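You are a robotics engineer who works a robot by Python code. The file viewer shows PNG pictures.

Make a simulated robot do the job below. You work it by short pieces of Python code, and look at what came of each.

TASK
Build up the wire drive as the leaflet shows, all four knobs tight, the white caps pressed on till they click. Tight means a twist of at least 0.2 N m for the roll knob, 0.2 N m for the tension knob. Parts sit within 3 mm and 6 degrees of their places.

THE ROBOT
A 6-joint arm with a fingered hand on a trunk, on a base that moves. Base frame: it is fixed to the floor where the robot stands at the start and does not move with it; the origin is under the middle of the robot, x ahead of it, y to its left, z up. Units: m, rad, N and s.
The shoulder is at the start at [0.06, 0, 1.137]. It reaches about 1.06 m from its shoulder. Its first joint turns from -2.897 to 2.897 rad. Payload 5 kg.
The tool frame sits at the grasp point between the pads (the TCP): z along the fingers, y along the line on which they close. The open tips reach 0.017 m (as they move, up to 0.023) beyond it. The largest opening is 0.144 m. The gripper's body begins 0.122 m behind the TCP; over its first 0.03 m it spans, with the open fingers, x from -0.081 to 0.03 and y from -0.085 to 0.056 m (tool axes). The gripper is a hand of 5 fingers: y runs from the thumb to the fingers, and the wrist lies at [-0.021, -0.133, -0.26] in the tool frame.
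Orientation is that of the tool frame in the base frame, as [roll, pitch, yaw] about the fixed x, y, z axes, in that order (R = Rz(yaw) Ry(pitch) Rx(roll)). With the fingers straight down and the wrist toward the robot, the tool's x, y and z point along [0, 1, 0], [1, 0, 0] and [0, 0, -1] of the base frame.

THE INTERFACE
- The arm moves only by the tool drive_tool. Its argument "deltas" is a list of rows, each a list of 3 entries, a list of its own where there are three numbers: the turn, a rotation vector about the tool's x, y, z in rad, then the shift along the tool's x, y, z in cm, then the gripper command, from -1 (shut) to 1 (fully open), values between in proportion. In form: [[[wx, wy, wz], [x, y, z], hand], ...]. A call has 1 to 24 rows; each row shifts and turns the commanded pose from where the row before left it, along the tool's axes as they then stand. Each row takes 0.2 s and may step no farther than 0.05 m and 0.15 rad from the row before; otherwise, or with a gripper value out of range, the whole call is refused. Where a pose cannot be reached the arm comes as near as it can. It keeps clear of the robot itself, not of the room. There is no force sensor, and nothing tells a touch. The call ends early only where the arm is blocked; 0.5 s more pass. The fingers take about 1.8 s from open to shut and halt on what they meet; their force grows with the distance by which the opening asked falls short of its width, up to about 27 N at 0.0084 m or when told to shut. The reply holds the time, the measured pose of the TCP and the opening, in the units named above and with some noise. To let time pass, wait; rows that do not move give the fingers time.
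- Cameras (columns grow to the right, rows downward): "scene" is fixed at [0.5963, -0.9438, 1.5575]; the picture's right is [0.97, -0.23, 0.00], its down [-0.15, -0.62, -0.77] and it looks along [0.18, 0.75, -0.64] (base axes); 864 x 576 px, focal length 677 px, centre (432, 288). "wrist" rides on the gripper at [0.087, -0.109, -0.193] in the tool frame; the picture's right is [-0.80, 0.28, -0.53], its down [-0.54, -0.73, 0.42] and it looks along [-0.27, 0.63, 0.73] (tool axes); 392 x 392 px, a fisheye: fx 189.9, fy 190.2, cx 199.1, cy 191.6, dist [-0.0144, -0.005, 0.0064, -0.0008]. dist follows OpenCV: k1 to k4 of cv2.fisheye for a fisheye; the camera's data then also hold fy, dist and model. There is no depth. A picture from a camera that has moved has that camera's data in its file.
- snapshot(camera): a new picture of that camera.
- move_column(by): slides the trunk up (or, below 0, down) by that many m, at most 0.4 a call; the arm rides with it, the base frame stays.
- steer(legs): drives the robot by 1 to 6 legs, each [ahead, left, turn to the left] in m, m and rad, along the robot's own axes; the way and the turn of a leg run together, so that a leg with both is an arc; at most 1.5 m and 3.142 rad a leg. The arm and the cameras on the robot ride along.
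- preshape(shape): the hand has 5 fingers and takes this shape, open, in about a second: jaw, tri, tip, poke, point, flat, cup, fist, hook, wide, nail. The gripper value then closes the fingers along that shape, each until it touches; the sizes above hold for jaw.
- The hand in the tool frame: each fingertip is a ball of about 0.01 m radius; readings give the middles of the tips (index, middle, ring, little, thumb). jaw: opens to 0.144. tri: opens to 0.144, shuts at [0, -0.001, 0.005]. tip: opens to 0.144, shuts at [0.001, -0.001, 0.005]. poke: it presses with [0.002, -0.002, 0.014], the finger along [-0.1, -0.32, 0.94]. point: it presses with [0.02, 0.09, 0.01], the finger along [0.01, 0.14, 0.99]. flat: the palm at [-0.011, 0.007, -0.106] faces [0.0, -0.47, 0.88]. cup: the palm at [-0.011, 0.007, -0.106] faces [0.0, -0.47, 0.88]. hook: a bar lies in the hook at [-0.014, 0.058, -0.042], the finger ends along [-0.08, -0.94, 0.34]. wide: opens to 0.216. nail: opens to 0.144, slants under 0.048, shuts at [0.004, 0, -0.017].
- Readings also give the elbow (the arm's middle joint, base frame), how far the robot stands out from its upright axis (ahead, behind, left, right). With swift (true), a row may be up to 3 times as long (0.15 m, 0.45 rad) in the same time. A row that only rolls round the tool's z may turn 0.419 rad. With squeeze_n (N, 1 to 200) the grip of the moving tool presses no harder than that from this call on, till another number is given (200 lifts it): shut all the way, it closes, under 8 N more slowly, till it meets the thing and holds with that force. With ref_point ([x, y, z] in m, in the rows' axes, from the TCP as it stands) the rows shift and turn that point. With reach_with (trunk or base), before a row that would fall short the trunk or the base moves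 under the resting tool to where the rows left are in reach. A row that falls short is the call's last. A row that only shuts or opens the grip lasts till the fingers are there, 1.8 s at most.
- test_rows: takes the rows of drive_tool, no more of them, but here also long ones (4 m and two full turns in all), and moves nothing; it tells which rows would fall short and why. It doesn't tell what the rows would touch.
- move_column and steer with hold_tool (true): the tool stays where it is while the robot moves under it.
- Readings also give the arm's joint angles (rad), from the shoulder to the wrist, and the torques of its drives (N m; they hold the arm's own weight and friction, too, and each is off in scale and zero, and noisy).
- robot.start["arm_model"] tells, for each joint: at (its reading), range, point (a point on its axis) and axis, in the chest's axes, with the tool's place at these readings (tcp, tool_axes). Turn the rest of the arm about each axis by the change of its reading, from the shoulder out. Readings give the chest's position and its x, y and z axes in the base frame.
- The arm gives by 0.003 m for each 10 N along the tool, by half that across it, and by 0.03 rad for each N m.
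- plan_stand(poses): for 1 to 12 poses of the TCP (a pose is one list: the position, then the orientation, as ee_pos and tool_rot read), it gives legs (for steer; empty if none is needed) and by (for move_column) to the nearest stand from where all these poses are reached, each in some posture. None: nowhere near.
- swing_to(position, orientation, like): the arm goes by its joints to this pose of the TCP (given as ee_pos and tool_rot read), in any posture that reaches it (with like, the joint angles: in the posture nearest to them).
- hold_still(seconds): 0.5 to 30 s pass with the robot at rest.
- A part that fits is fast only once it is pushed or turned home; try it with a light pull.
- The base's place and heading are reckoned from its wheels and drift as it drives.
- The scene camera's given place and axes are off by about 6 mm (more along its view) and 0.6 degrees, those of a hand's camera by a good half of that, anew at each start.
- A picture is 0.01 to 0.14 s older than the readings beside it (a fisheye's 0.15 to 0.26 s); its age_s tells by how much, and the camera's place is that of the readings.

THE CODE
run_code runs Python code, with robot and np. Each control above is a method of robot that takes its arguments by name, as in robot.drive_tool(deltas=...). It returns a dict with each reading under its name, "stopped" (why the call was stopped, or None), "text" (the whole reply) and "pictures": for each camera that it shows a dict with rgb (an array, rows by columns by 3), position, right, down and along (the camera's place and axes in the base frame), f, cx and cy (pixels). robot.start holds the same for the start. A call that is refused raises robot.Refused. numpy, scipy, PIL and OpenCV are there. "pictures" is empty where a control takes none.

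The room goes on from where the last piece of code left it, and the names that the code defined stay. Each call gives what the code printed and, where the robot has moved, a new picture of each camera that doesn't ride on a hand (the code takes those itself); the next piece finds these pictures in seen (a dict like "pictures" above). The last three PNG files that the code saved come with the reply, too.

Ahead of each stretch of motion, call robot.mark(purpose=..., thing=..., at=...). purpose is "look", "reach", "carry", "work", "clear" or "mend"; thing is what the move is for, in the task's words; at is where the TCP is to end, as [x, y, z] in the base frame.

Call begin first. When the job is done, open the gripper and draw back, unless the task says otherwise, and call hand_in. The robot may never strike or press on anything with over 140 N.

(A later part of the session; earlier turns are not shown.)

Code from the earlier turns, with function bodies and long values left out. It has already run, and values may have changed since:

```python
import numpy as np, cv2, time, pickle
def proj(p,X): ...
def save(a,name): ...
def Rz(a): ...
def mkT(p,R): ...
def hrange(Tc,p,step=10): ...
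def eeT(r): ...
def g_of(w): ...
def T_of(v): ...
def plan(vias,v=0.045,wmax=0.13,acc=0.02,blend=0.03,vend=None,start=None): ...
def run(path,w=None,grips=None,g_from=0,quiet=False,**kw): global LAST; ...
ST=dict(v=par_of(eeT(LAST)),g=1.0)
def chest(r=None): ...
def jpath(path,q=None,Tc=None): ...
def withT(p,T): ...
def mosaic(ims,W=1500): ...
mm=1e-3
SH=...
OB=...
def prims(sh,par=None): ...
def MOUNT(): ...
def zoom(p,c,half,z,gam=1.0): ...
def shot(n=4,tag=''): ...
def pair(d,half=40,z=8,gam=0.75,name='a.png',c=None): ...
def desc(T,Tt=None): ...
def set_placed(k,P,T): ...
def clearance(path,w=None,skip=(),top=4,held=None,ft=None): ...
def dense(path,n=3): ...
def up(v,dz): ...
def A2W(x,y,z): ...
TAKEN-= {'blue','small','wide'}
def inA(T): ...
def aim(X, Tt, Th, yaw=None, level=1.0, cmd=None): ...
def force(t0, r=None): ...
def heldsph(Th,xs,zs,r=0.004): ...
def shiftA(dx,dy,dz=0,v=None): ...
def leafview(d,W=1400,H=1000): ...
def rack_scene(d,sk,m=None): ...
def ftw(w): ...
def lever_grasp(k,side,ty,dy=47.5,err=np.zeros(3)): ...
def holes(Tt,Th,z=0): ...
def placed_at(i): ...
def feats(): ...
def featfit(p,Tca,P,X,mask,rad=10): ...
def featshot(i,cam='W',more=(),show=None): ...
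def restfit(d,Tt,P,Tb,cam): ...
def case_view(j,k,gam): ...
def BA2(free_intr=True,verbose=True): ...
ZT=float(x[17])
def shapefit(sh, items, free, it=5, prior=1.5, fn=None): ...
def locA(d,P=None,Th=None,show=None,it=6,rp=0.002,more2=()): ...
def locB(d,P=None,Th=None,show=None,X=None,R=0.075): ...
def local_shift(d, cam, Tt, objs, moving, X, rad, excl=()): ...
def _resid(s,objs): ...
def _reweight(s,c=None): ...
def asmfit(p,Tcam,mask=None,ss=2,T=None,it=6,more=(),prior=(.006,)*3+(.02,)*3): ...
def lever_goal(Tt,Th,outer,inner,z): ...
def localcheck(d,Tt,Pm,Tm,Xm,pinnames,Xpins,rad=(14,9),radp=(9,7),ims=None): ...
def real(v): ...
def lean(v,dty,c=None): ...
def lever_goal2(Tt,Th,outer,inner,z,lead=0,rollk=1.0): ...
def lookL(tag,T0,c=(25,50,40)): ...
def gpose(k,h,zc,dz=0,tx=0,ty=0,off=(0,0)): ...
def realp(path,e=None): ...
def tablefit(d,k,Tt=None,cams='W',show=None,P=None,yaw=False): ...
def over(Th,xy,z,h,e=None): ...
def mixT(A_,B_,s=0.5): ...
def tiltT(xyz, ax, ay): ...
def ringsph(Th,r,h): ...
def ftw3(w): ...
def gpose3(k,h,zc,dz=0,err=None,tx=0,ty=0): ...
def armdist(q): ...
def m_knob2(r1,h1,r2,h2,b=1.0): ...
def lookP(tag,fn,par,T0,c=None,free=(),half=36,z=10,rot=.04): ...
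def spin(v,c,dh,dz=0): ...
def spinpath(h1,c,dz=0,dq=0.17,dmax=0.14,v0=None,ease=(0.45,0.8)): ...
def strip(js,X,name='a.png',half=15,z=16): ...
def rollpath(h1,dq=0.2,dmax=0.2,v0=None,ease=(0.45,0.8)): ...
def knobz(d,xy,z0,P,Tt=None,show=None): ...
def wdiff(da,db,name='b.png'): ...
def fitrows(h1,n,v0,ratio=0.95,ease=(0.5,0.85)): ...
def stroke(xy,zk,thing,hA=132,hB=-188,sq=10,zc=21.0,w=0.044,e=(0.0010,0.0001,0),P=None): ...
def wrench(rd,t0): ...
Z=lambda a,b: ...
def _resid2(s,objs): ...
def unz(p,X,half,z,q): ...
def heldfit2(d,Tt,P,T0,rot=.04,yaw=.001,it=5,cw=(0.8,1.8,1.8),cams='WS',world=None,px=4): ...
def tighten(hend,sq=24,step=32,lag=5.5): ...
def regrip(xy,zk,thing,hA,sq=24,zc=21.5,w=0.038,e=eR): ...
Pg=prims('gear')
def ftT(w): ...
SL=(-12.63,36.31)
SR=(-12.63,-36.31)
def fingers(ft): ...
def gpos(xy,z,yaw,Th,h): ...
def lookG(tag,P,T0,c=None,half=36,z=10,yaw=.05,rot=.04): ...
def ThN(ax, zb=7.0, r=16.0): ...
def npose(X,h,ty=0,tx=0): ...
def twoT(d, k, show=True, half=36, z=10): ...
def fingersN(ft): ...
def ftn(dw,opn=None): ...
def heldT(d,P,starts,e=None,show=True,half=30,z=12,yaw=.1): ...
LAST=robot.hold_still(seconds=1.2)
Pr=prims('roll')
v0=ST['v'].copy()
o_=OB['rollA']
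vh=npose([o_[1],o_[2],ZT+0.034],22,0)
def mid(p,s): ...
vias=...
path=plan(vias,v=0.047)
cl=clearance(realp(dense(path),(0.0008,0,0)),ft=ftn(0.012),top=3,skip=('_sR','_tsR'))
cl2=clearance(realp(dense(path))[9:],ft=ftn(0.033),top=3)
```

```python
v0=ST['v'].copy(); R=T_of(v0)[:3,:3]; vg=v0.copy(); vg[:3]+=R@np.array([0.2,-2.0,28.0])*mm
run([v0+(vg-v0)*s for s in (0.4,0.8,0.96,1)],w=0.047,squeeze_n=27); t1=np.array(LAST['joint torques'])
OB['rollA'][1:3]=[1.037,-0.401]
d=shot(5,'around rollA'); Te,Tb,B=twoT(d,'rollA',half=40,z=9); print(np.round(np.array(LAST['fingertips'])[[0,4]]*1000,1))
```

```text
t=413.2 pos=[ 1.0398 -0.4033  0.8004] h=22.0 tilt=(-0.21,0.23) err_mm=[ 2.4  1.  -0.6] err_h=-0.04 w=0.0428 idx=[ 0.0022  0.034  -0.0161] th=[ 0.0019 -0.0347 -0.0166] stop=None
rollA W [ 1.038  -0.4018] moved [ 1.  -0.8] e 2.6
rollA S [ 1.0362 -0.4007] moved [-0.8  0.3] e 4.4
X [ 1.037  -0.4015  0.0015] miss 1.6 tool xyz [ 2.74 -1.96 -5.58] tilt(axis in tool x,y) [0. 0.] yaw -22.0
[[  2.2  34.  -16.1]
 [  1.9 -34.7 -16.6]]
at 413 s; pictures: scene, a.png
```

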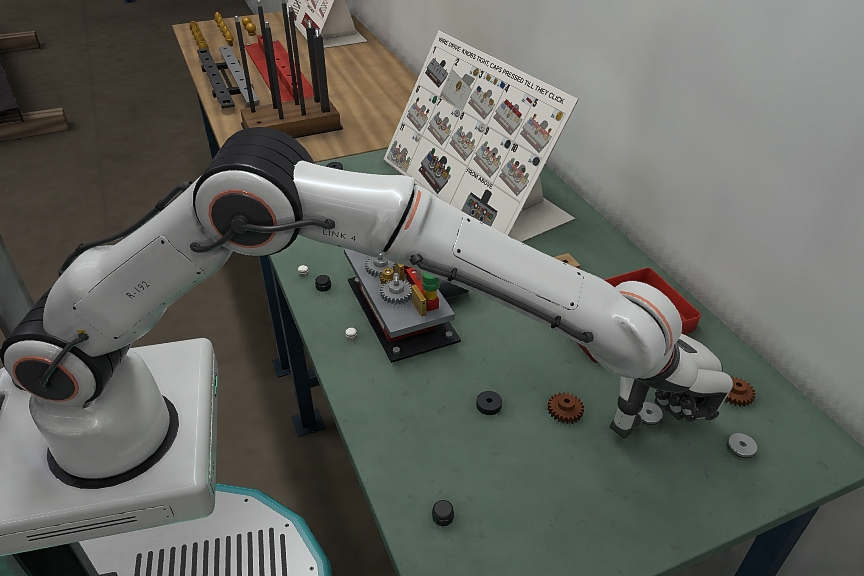

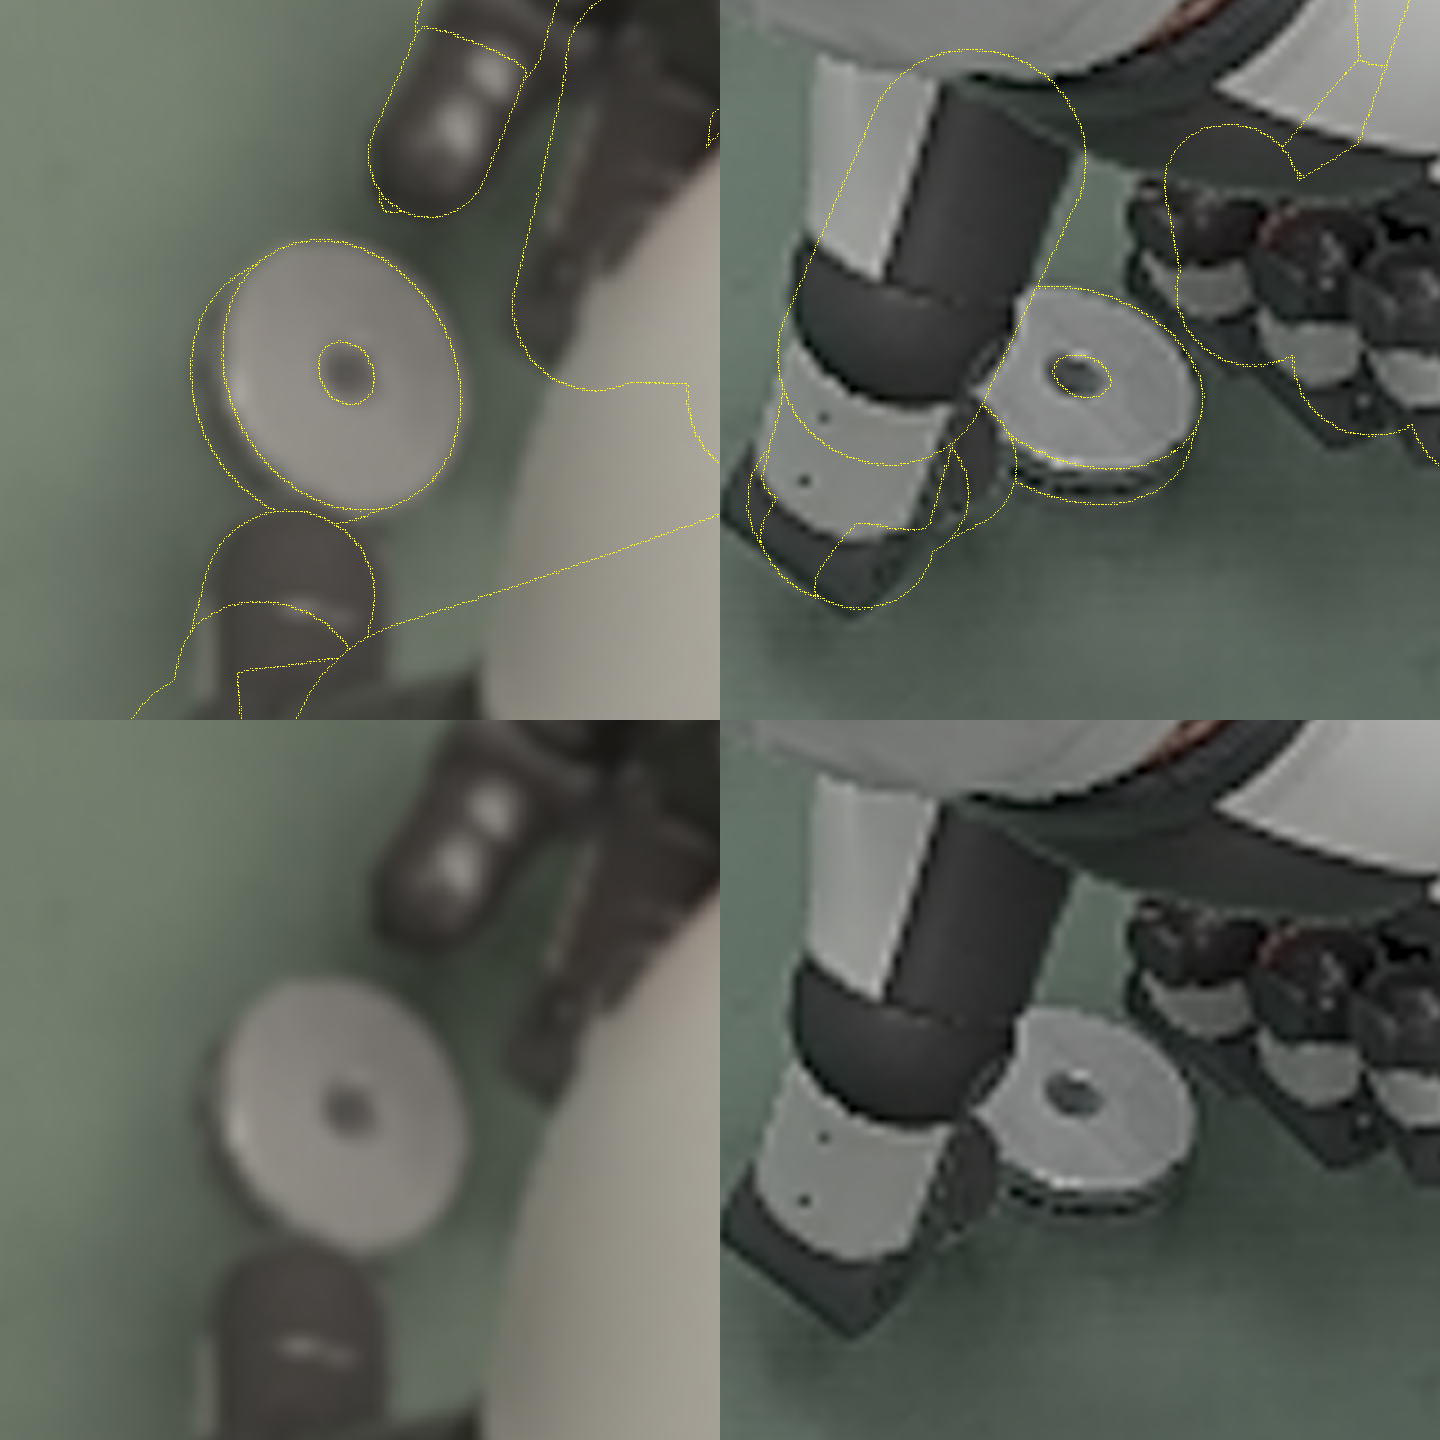

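```python
vg=ST['v'].copy(); vg[:3]+=T_of(vg)[:3,:3]@np.array([0,-0.8,2.6])*mm
run([vg],w=0.047,squeeze_n=27); print(force(t1),np.round(np.array(LAST['fingertips'])[[0,4]]*1000,1).ravel())
for i in range(2):
    if force(t1)[2]>2.0: break
    run([up(ST['v'],-0.0015)],w=0.047,squeeze_n=27); print(force(t1),np.round(np.array(LAST['fingertips'])[[0,4]]*1000,1).ravel())
```

```text
t=413.7 pos=[ 1.0395 -0.4037  0.7981] h=22.0 tilt=(-0.21,0.23) err_mm=[ 2.8  0.9 -0.3] err_h=-0.04 w=0.0428 idx=[ 0.0022  0.034  -0.0161] th=[ 0.0019 -0.0347 -0.0166] stop=None
[ 0.5  0.1 -0.1] [  2.2  34.  -16.1   1.9 -34.7 -16.6]
t=414.4 pos=[ 1.0389 -0.4043  0.7971] h=22.0 tilt=(-0.09,0.23) err_mm=[2.2 0.3 0.2] err_h=0.01 w=0.0428 idx=[ 0.0022  0.034  -0.0161] th=[ 0.0019 -0.0347 -0.0166] stop=None
[ 1.1 -0.  -0.4] [  2.2  34.  -16.1   1.9 -34.7 -16.6]
t=414.9 pos=[ 1.0386 -0.4038  0.7952] h=22.0 tilt=(-0.15,0.17) err_mm=[ 1.9  0.8 -0.2] err_h=-0.04 w=0.0428 idx=[ 0.0021  0.0335 -0.0165] th=[ 0.0019 -0.0347 -0.0166] stop=None
[1.1 0.3 0.6] [  2.1  33.5 -16.5   1.9 -34.7 -16.6]
at 415 s; pictures: scene
```

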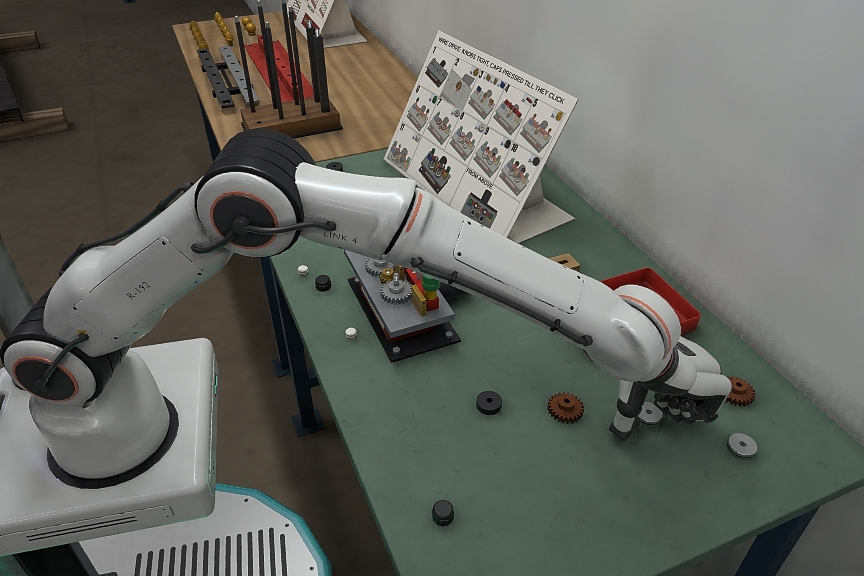

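```python
run([up(ST['v'],-0.0007)],w=0,squeeze_n=27); print(force(t1),np.round(np.array(LAST['fingertips'])[[0,4]]*1000,1).ravel())
for i in range(3):
    LAST=robot.hold_still(seconds=0.9); print(LAST['width'],force(t1),np.round(np.array(LAST['fingertips'])[[0,4]]*1000,1).ravel(),(LAST['ee_pos'][2]-ZT)*1000)
d=shot(5,'rollA gripped'); Te=mkT(eeT(d['rd'])[:3,3],T_of(d['cmd'])[:3,:3]); dg=d
pair(d,half=36,z=10,c=(Te@np.array([0.003,-0.002,-0.012,1]))[:3]);
```

```text
t=416.2 pos=[ 1.0376 -0.4038  0.7945] h=22.0 tilt=(-0.15,0.17) err_mm=[ 0.9  0.8 -0.2] err_h=-0.04 w=0.0314 idx=[ 0.003   0.0244 -0.016 ] th=[ 0.0032 -0.0246 -0.0177] stop=None
[ 1.3  0.1 -0.2] [  3.   24.4 -16.    3.2 -24.6 -17.7]
0.0306 [ 0.8 -0.1  0.7] [  3.   24.4 -16.    3.2 -24.6 -17.7] -9.93245082188321
0.0306 [ 0.8 -0.1  0.8] [  3.   24.4 -16.    3.2 -24.6 -17.7] -10.032450821883199
0.0306 [ 1.  -0.1  0.8] [  3.   24.4 -16.    3.2 -24.6 -17.7] -10.032450821883199
at 419 s; pictures: scene, a.png
```

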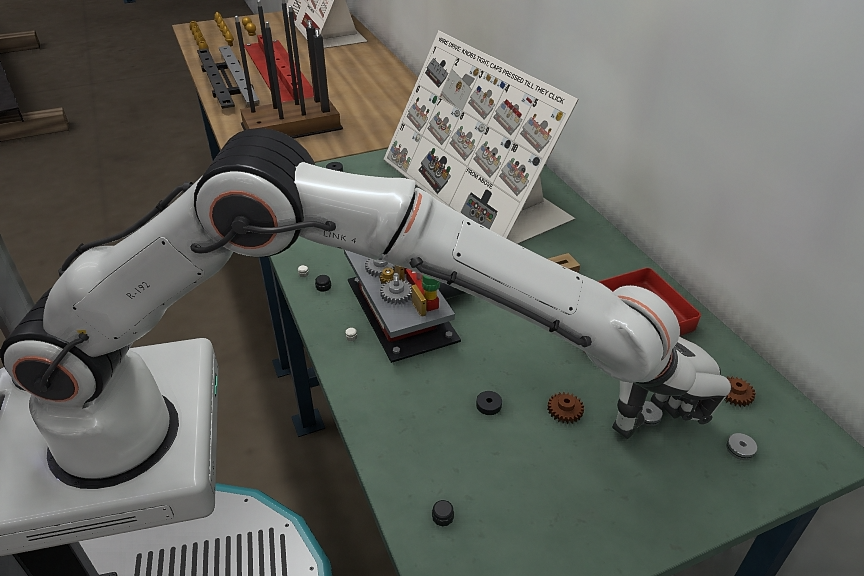

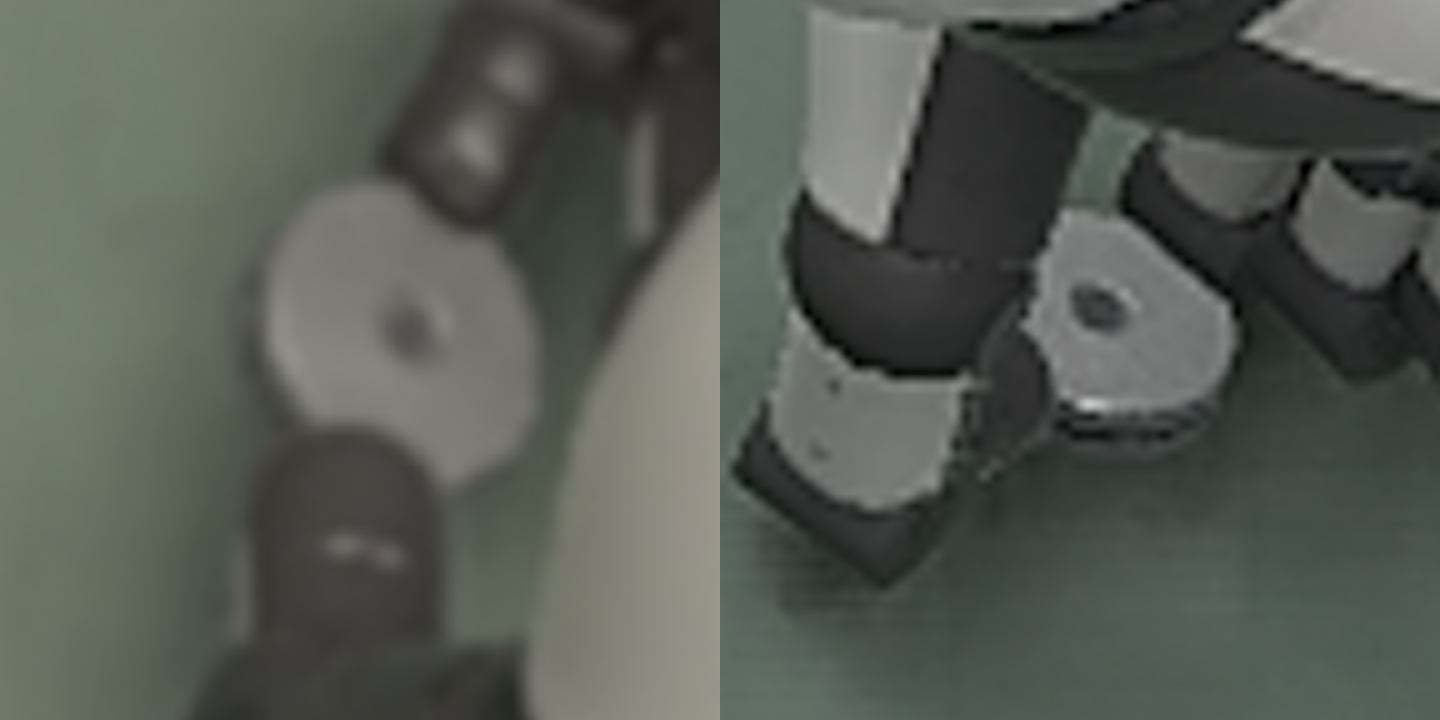

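```python
robot.mark(purpose='carry',thing='grey roll',at=A2W(SL[0],SL[1],36).tolist())
run([up(ST['v'],0.002),up(ST['v'],0.006),up(ST['v'],0.010)],w=0,squeeze_n=27); print(np.round(np.array(LAST['fingertips'])[[0,4]]*1000,1).ravel())
d=shot(5,'rollA lifted'); Te=mkT(eeT(d['rd'])[:3,3],T_of(d['cmd'])[:3,:3])
def wcrop(dd,X=(0.003,-0.002,-0.012),half=30,z=12):
    return zoom(dd['W'],proj(withT(dd['W'],MOUNT()),np.array(X)),half,z,0.7)[0]
a,b,_,_=pair(d,half=36,z=10,c=(Te@np.array([0.003,-0.002,-0.012,1]))[:3],name=None)
save(np.vstack([np.hstack([wcrop(dg),wcrop(d)]),np.hstack([a,b])]),'a.png')
```

```text
t=419.9 pos=[ 1.0385 -0.4018  0.8049] h=21.9 tilt=(-0.15,0.06) err_mm=[1.8 2.8 0.2] err_h=-0.10 w=0.0303 idx=[ 0.0047  0.0252 -0.0151] th=[ 0.0032 -0.0246 -0.0177] stop=None
[  4.7  25.2 -15.1   3.2 -24.6 -17.7]
at 420 s; pictures: scene, a.png
```

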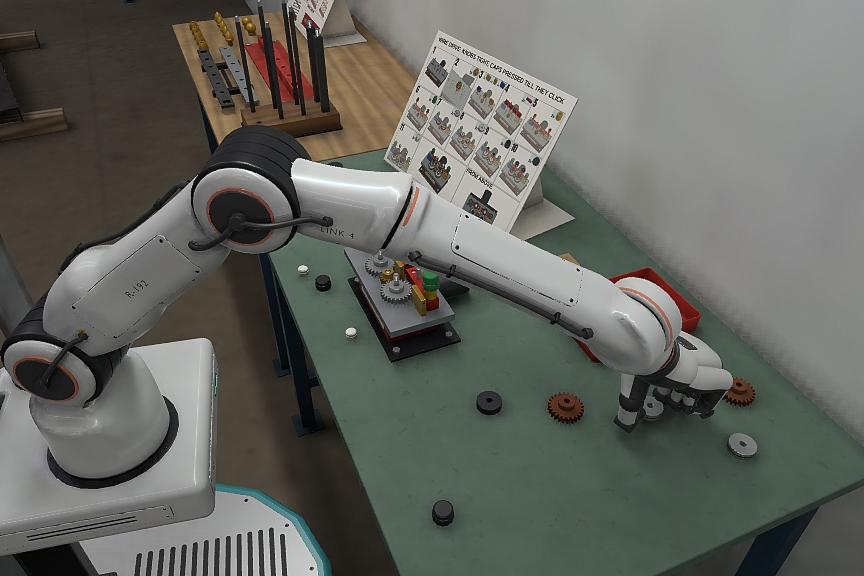

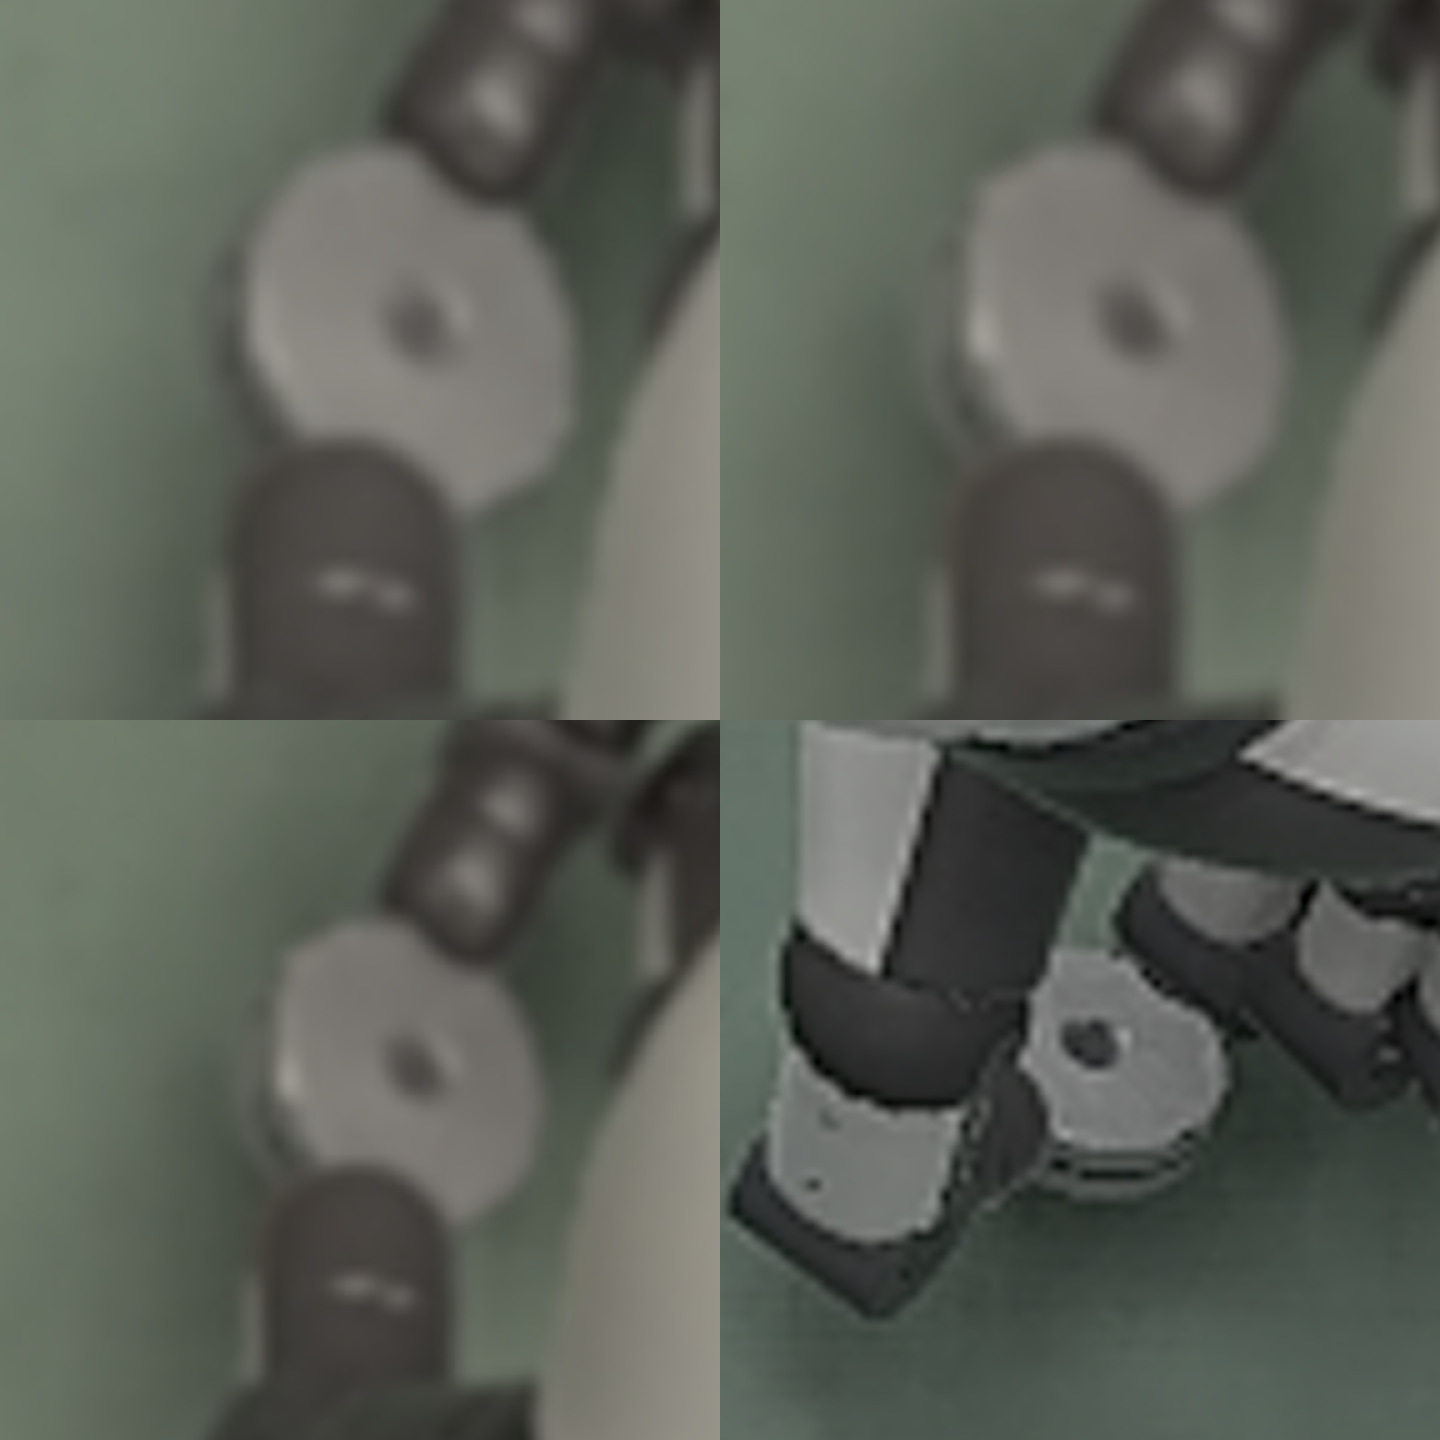

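```python
TAKEN.add('rollA'); ftN=np.array(LAST['fingertips'])
T0=tiltT((3.0,-0.5,-8.0),0,0)
Th=heldT(d,Pr,[T0],yaw=.001)
for xy in (SL,SR):
  for h in (-15,-10,30,35,40,45,50):
    v=gpos(xy,27.5,h,T0,h); print(xy[1],h,[(a,b,c) for a,b,c,_ in clearance([v],ft=ftn(0),top=2,skip=('_sR','_tsR','_sL','_tsL'))],[(a,b,c) for a,b,c,_ in clearance([v],ft=ftn(0.012),top=2,skip=('_sR','_tsR','_sL','_tsL'))])
```

```text
tool xyz [  5.01  -0.71 -12.61] tilt(axis in tool x,y) [-2.3 -0.5] yaw -0.0 0.86 2.84
36.31 -15 [('_levLlpin', 1.9, 'F_i0'), ('smallg', 6.7, 'F_i0')] [('_levLlpin', 2.1, 'F_i0'), ('smallg', 6.3, 'F_i0')]
36.31 -10 [('_levLlpin', -1.3, 'F_i0'), ('levLlev', 7.7, 'F_i0')] [('_levLlpin', -1.1, 'F_i0'), ('levLlev', 7.2, 'F_in')]
36.31 30 [('_levLlpin', 2.8, 'F_i0'), ('gknobLk1', 5.1, 'F_i1')] [('_levLlpin', 2.7, 'F_i0'), ('gknobLk1', 6.0, 'F_i1')]
36.31 35 [('gknobLk1', 0.1, 'F_i1'), ('gknobLk2', 2.4, 'F_i2')] [('gknobLk1', 1.0, 'F_i1'), ('blueg', 4.0, 'F_i0')]
36.31 40 [('gknobLk1', -4.9, 'F_i1'), ('gknobLk2', -2.7, 'F_i2')] [('gknobLk1', -4.0, 'F_i1'), ('yelLring', 0.5, 'F_i1')]
36.31 45 [('gknobLk1', -9.9, 'F_i1'), ('gknobLk2', -7.4, 'F_i2')] [('gknobLk1', -8.9, 'F_i1'), ('yelLring', -4.2, 'F_i1')]
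36.31 50 [('gknobLk1', -12.5, 'F_i1'), ('gknobLk2', -10.8, 'F_i2')] [('gknobLk1', -11.5, 'F_i1'), ('gknobLk2', -7.3, 'F_i2')]
-36.31 -15 [('gknobRk2', -12.0, 'F_c'), ('gknobRk3', -10.0, 'F_c')] [('gknobRk2', -13.1, 'F_c'), ('gknobRk3', -11.4, 'F_c')]
-36.31 -10 [('gknobRk2', -9.2, 'F_c'), ('gknobRk3', -8.3, 'F_c')] [('gknobRk2', -9.3, 'F_c'), ('gknobRk3', -8.6, 'F_c')]
-36.31 30 [('gknobRk3', -2.3, 'F_c'), ('gknobRk2', -1.9, 'F_c')] [('gknobRk2', -4.4, 'F_c'), ('gknobRk3', -4.3, 'F_c')]
-36.31 35 [('gknobRk3', -0.4, 'F_c'), ('gknobRk2', -0.2, 'F_c')] [('gknobRk2', -2.6, 'F_c'), ('gknobRk3', -2.5, 'F_c')]
-36.31 40 [('smallg', 0.9, 'F_i0'), ('gknobRk3', 1.1, 'F_c')] [('gknobRk2', -1.2, 'F_c'), ('gknobRk3', -1.1, 'F_c')]
-36.31 45 [('smallg', -1.3, 'F_i0'), ('gknobRk3', 2.3, 'F_c')] [('smallg', -2.0, 'F_i0'), ('gknobRk2', -0.1, 'F_c')]
-36.31 50 [('smallg', -2.9, 'F_i0'), ('gknobRk3', 3.2, 'F_c')] [('smallg', -4.0, 'F_i0'), ('gknobRk3', 0.7, 'F_c')]
at 420 s; pictures: a.png
```

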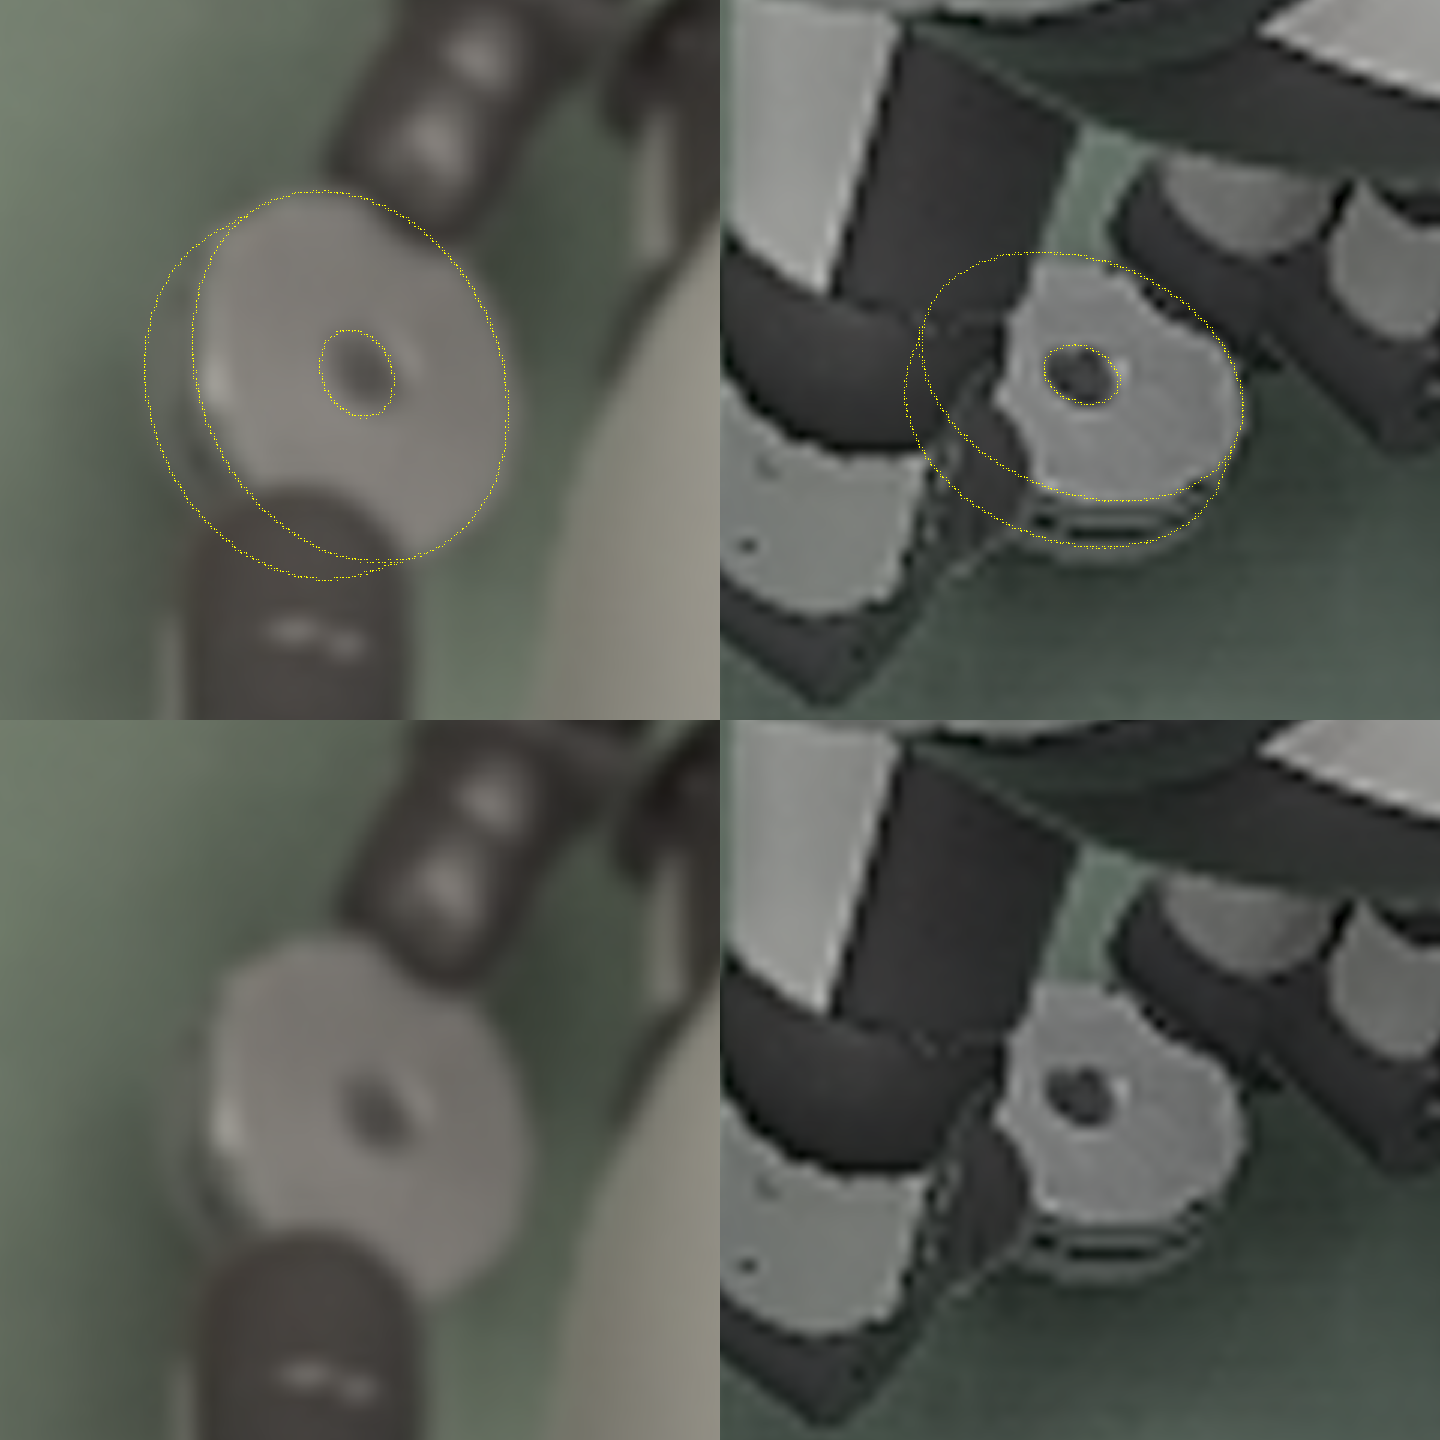

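```python
def m_roll(r,h,hole,g0,g1,rg):
    H=[(0,0,hole*mm)]
    return [('c','rl',0,0,0,g0*mm,r*mm),('c','rg',0,0,g0*mm,g1*mm,rg*mm),('c','ru',0,0,g1*mm,h*mm,r*mm,H)]
print(Pr)
SH['roll']=(m_roll,[18.37,10.8,4.3,3.9,6.9,16.8]); Pr=prims('roll')
Th=tiltT((3.2,-0.5,-7.5),-1.5,-0.3)
v0=ST['v'].copy()
ve=gpos(SR,44.5,41,Th,41); ve[:3]-=np.array([0.0004,-0.0005,-0.0005])
def mid(p,s): 
    o=v0+(ve-v0)*s; o[:3]=p; return o
vias=[mid(v0[:3]+[-0.015,0.008,0.05],0.1),mid([0.90,-0.31,0.935],0.5),mid(A2W(-12,-90,72),0.9),mid(A2W(-14,-45,56),1),ve]
path=plan(vias,v=0.04,acc=0.012)
print(len(path),jpath(path)[:,7].min()); cl=clearance(realp(dense(path))[3:],ft=ftN,held=ringsph(Th,18.4,11),top=5); print(cl)
```

```text
[('c', 'ring', 0, 0, 0, 0.008583177041549124, 0.018366727990506124, [(0, 0, 0.004304935110847666)])]
16 1.0
[('gknobRk3', 10.8, 'F_i0', 35), ('gknobRk2', 11.8, 'F_in', 35), ('_tsR', 13.5, 'held', 45), ('_levRlpin', 13.9, 'F_i0', 45), ('table', 14.7, 'F_in', 0)]
at 420 s; pictures: none, as the robot has not moved
```

```python
robot.mark(purpose='carry',thing='grey roll',at=ve[:3].tolist())
run(path,w=0,squeeze_n=27); print(np.round(np.array(LAST['fingertips'])[[0,4]]*1000,1).ravel())
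d,Tt,Th1=lookP('rollA over shaft',*SH['roll'],Th,free=(0,1,3,4,5),c=A2W(SR[0],SR[1],46),half=30,z=12)
```

```text
t=424.1 pos=[ 0.7298 -0.1373  0.9099] h=41.2 tilt=(0.26,-1.49) err_mm=[ 1.5 -0.6 -0.3] err_h=0.20 w=0.0300 idx=[ 0.0047  0.0252 -0.0151] th=[ 0.0049 -0.026  -0.0183] stop=None
[  4.7  25.2 -15.1   4.9 -26.  -18.3]
vs cmd (mm,mrad): vis [ 0.7  0.7 -0.8  5.2  5.2  1.5] ee [ 1.5 -0.6 -0.3  3.6 -0.6  0.2] cam [-0.3 -0.1 -0.4  7.4 -2.1  2.5]
inner shift [ 0.12 -0.03] tool moves by [-0.1   0.01 -0.07] n 3025
tool xyz [ 5.14 -0.19 -9.47] tilt(axis in tool x,y) [-3.7  1.6] yaw 0.1 e 4.00
asm xyz [-12.94 -33.28  46.09] tilt [ 3.03 -0.84] yaw 31.27 [18.59 10.81  4.3   3.68  7.2  17.77]
at 424 s; pictures: scene, b.png
```

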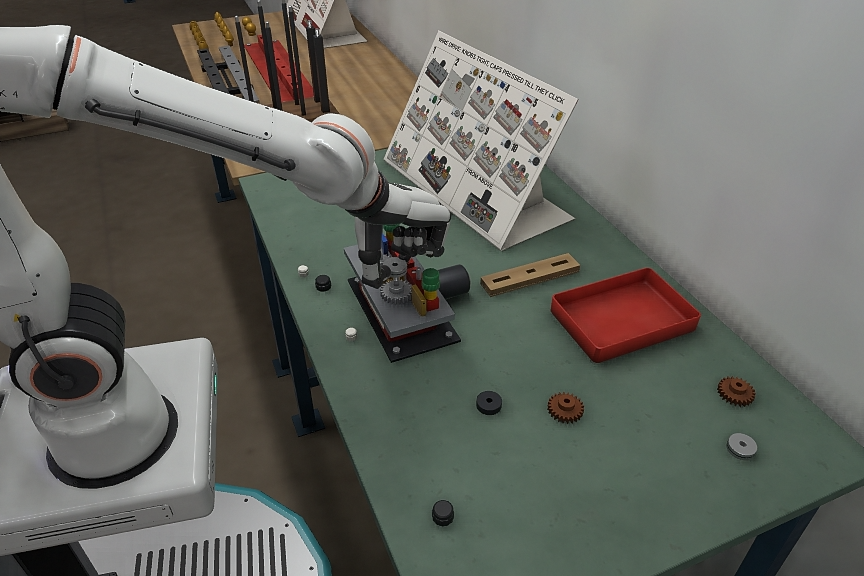

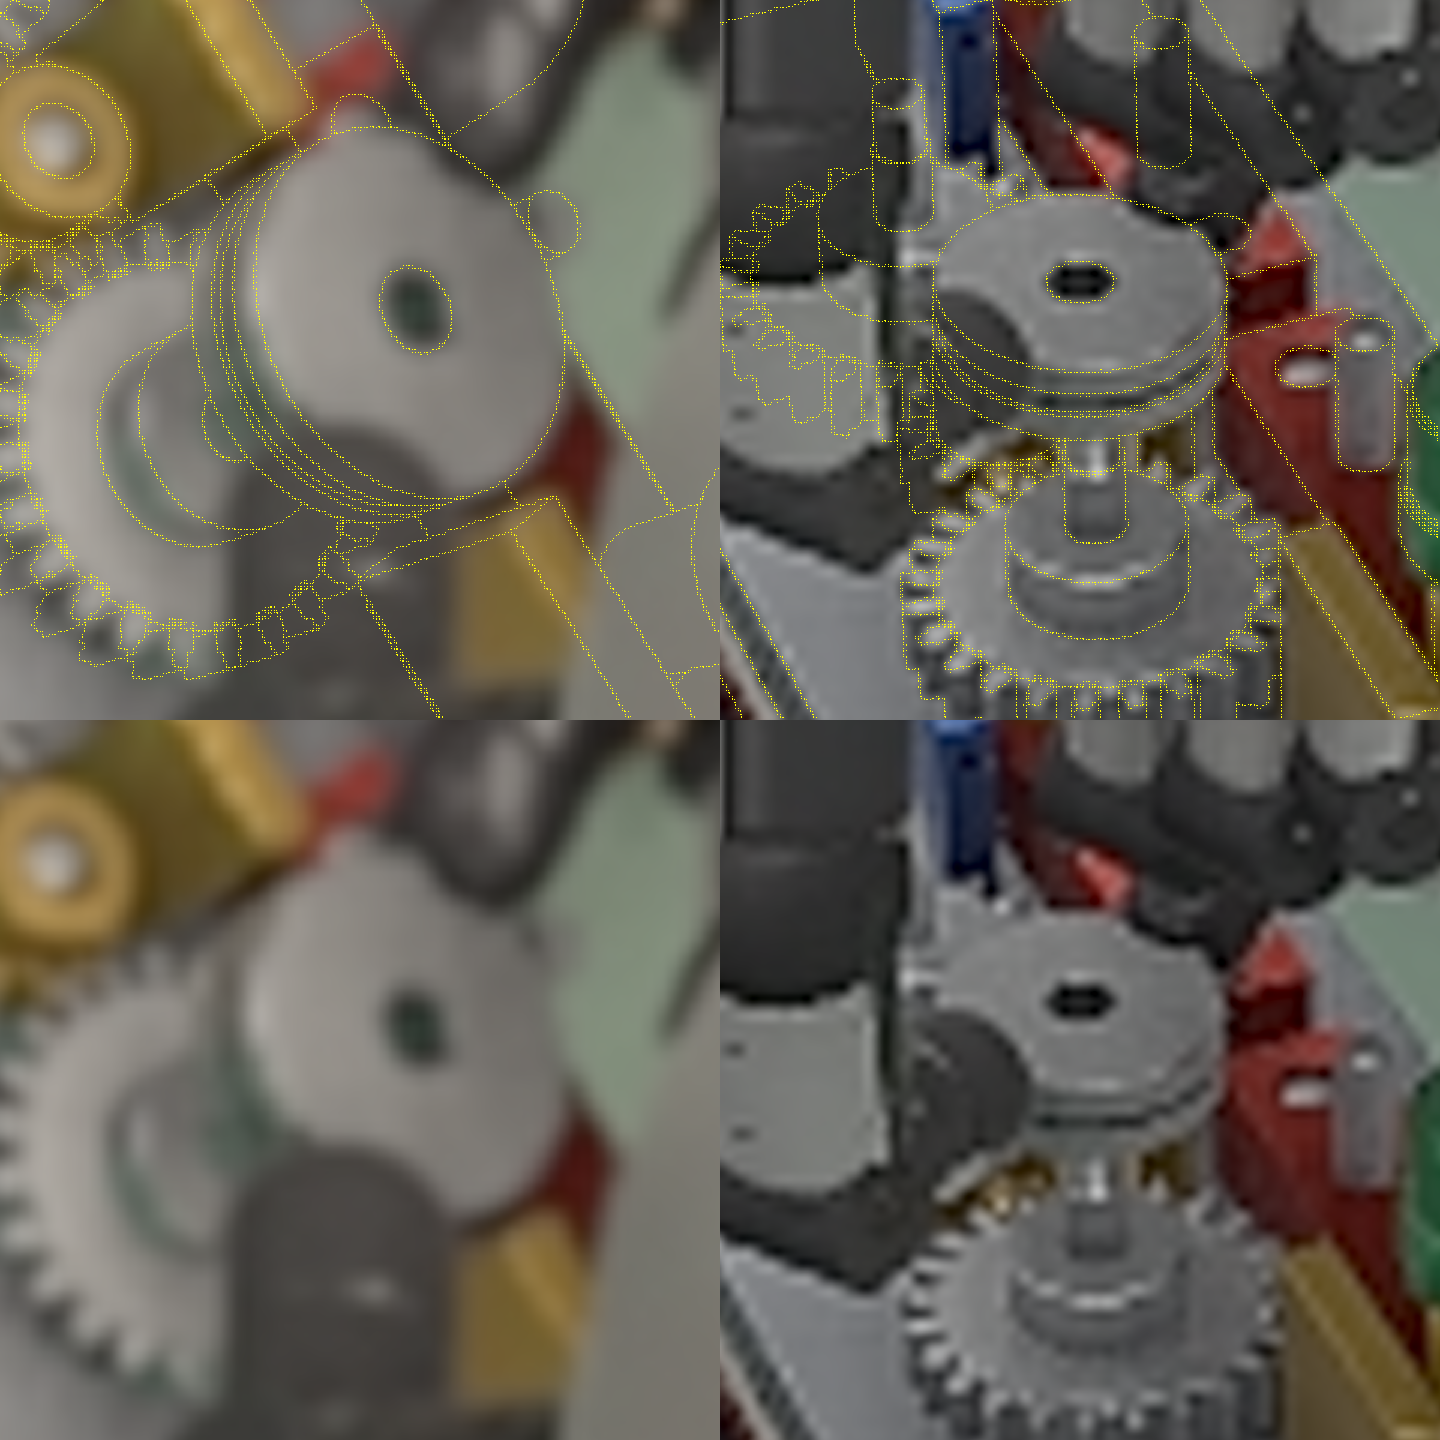

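```python
SH['roll']=(m_roll,[18.5,10.8,4.3,3.7,7.1,17.4]); Pr=prims('roll')
res=[]
for T0 in (Th1,tiltT((4.5,-0.5,-8.5),0,0),tiltT((5,0,-9),-5,-2)):
    T2,dz_,e,vs=heldfit2(d,Tt,Pr,T0,rot=.08,it=7); print(desc(T2),round(dz_,2),round(e,2),'|',inA(Tt@T2)); res.append(T2)
save(mosaic([v.show(4) for v in vs]),'a.png')
```

```text
tool xyz [ 5.18 -0.01 -9.41] tilt(axis in tool x,y) [-4.1  0.8] yaw 0.0 -0.06 3.11 | asm xyz [-12.8  -33.16  46.03] tilt [ 2.58 -1.6 ] yaw 31.24
tool xyz [ 5.2  -0.13 -9.42] tilt(axis in tool x,y) [-4.4  1.6] yaw 0.1 -0.04 3.07 | asm xyz [-12.92 -33.2   46.04] tilt [ 3.44 -1.41] yaw 31.26
tool xyz [ 5.18  0.05 -9.36] tilt(axis in tool x,y) [-4.   0.7] yaw 0.1 -0.03 3.08 | asm xyz [-12.76 -33.13  45.98] tilt [ 2.46 -1.56] yaw 31.34
at 424 s; pictures: a.png
```

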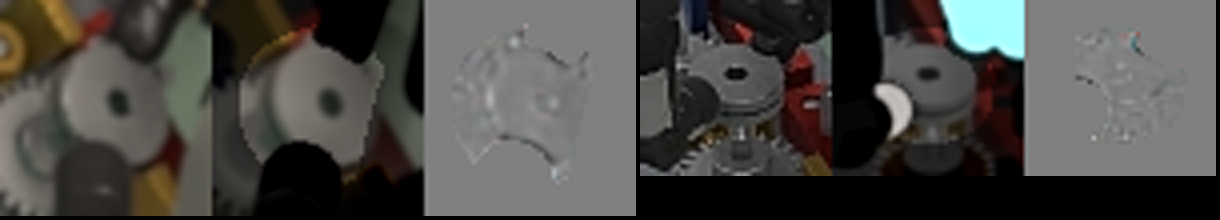

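```python
Th=mixT(mixT(res[0],res[1]),res[2],1/3)
for h in (37,39,41,43):
    v=gpos(SR,28.0,h,Th,h); print(h,[(a,b,c) for a,b,c,_ in clearance([v],ft=ftn(0),top=2,skip=('_sR','_tsR'))],[(a,b,c) for a,b,c,_ in clearance([v],ft=ftn(0.012),top=2,skip=('_sR','_tsR'))])
v1=aim(A2W(SR[0],SR[1],41.8),Tt,Th,yaw=40.0)
print(np.round((v1-ST['v'])[:3]*1000,2),np.round(np.degrees((v1-ST['v'])[3:]),2))
v0=ST['v'].copy(); run([up(v0+(v1-v0)*0.8,0.001),v1],w=0,squeeze_n=27); t1=np.array(LAST['joint torques'])
d,Tt,Th1=lookG('rollA at shaft',Pr,Th,yaw=.001,half=30,z=12)
```

```text
37 [('gknobRk3', 2.4, 'F_c'), ('gknobRk2', 2.7, 'F_c')] [('gknobRk3', -0.1, 'F_c'), ('gknobRk2', -0.1, 'F_c')]
39 [('smallg', 2.8, 'F_i0'), ('gknobRk3', 3.0, 'F_c')] [('gknobRk3', 0.4, 'F_c'), ('gknobRk2', 0.5, 'F_c')]
41 [('smallg', 1.9, 'F_i0'), ('gknobRk3', 3.5, 'F_c')] [('gknobRk3', 0.9, 'F_c'), ('gknobRk2', 0.9, 'F_c')]
43 [('smallg', 0.9, 'F_i0'), ('gknobRk3', 4.0, 'F_c')] [('smallg', 0.5, 'F_i0'), ('gknobRk3', 1.3, 'F_c')]
[ 1.07 -3.29 -3.96] [-1.38 -1.64 -2.76]
t=425.0 pos=[ 0.7289 -0.1388  0.907 ] h=39.7 tilt=(-1.24,-4.01) err_mm=[-0.5  1.2  0.7] err_h=0.09 w=0.0300 idx=[ 0.0047  0.0252 -0.0151] th=[ 0.0049 -0.026  -0.0183] stop=None
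vs cmd (mm,mrad): vis [ 0.9  0.6 -0.8  3.4  6.5  2.1] ee [-0.5  1.2  0.7  1.6  1.8  4.3] cam [-0.6  1.5 -1.3  5.8  1.6  2.8]
inner shift [-0.    0.02] tool moves by [0.01 0.02 0.01] n 2391
tool xyz [ 5.16 -0.21 -9.33] tilt(axis in tool x,y) [-4.3  2.2] yaw 0.2 dz -0.28 e 3.31
asm xyz [-12.53 -36.56  41.77] tilt [1.11 0.45] yaw 29.84
at 425 s; pictures: scene, b.png
```

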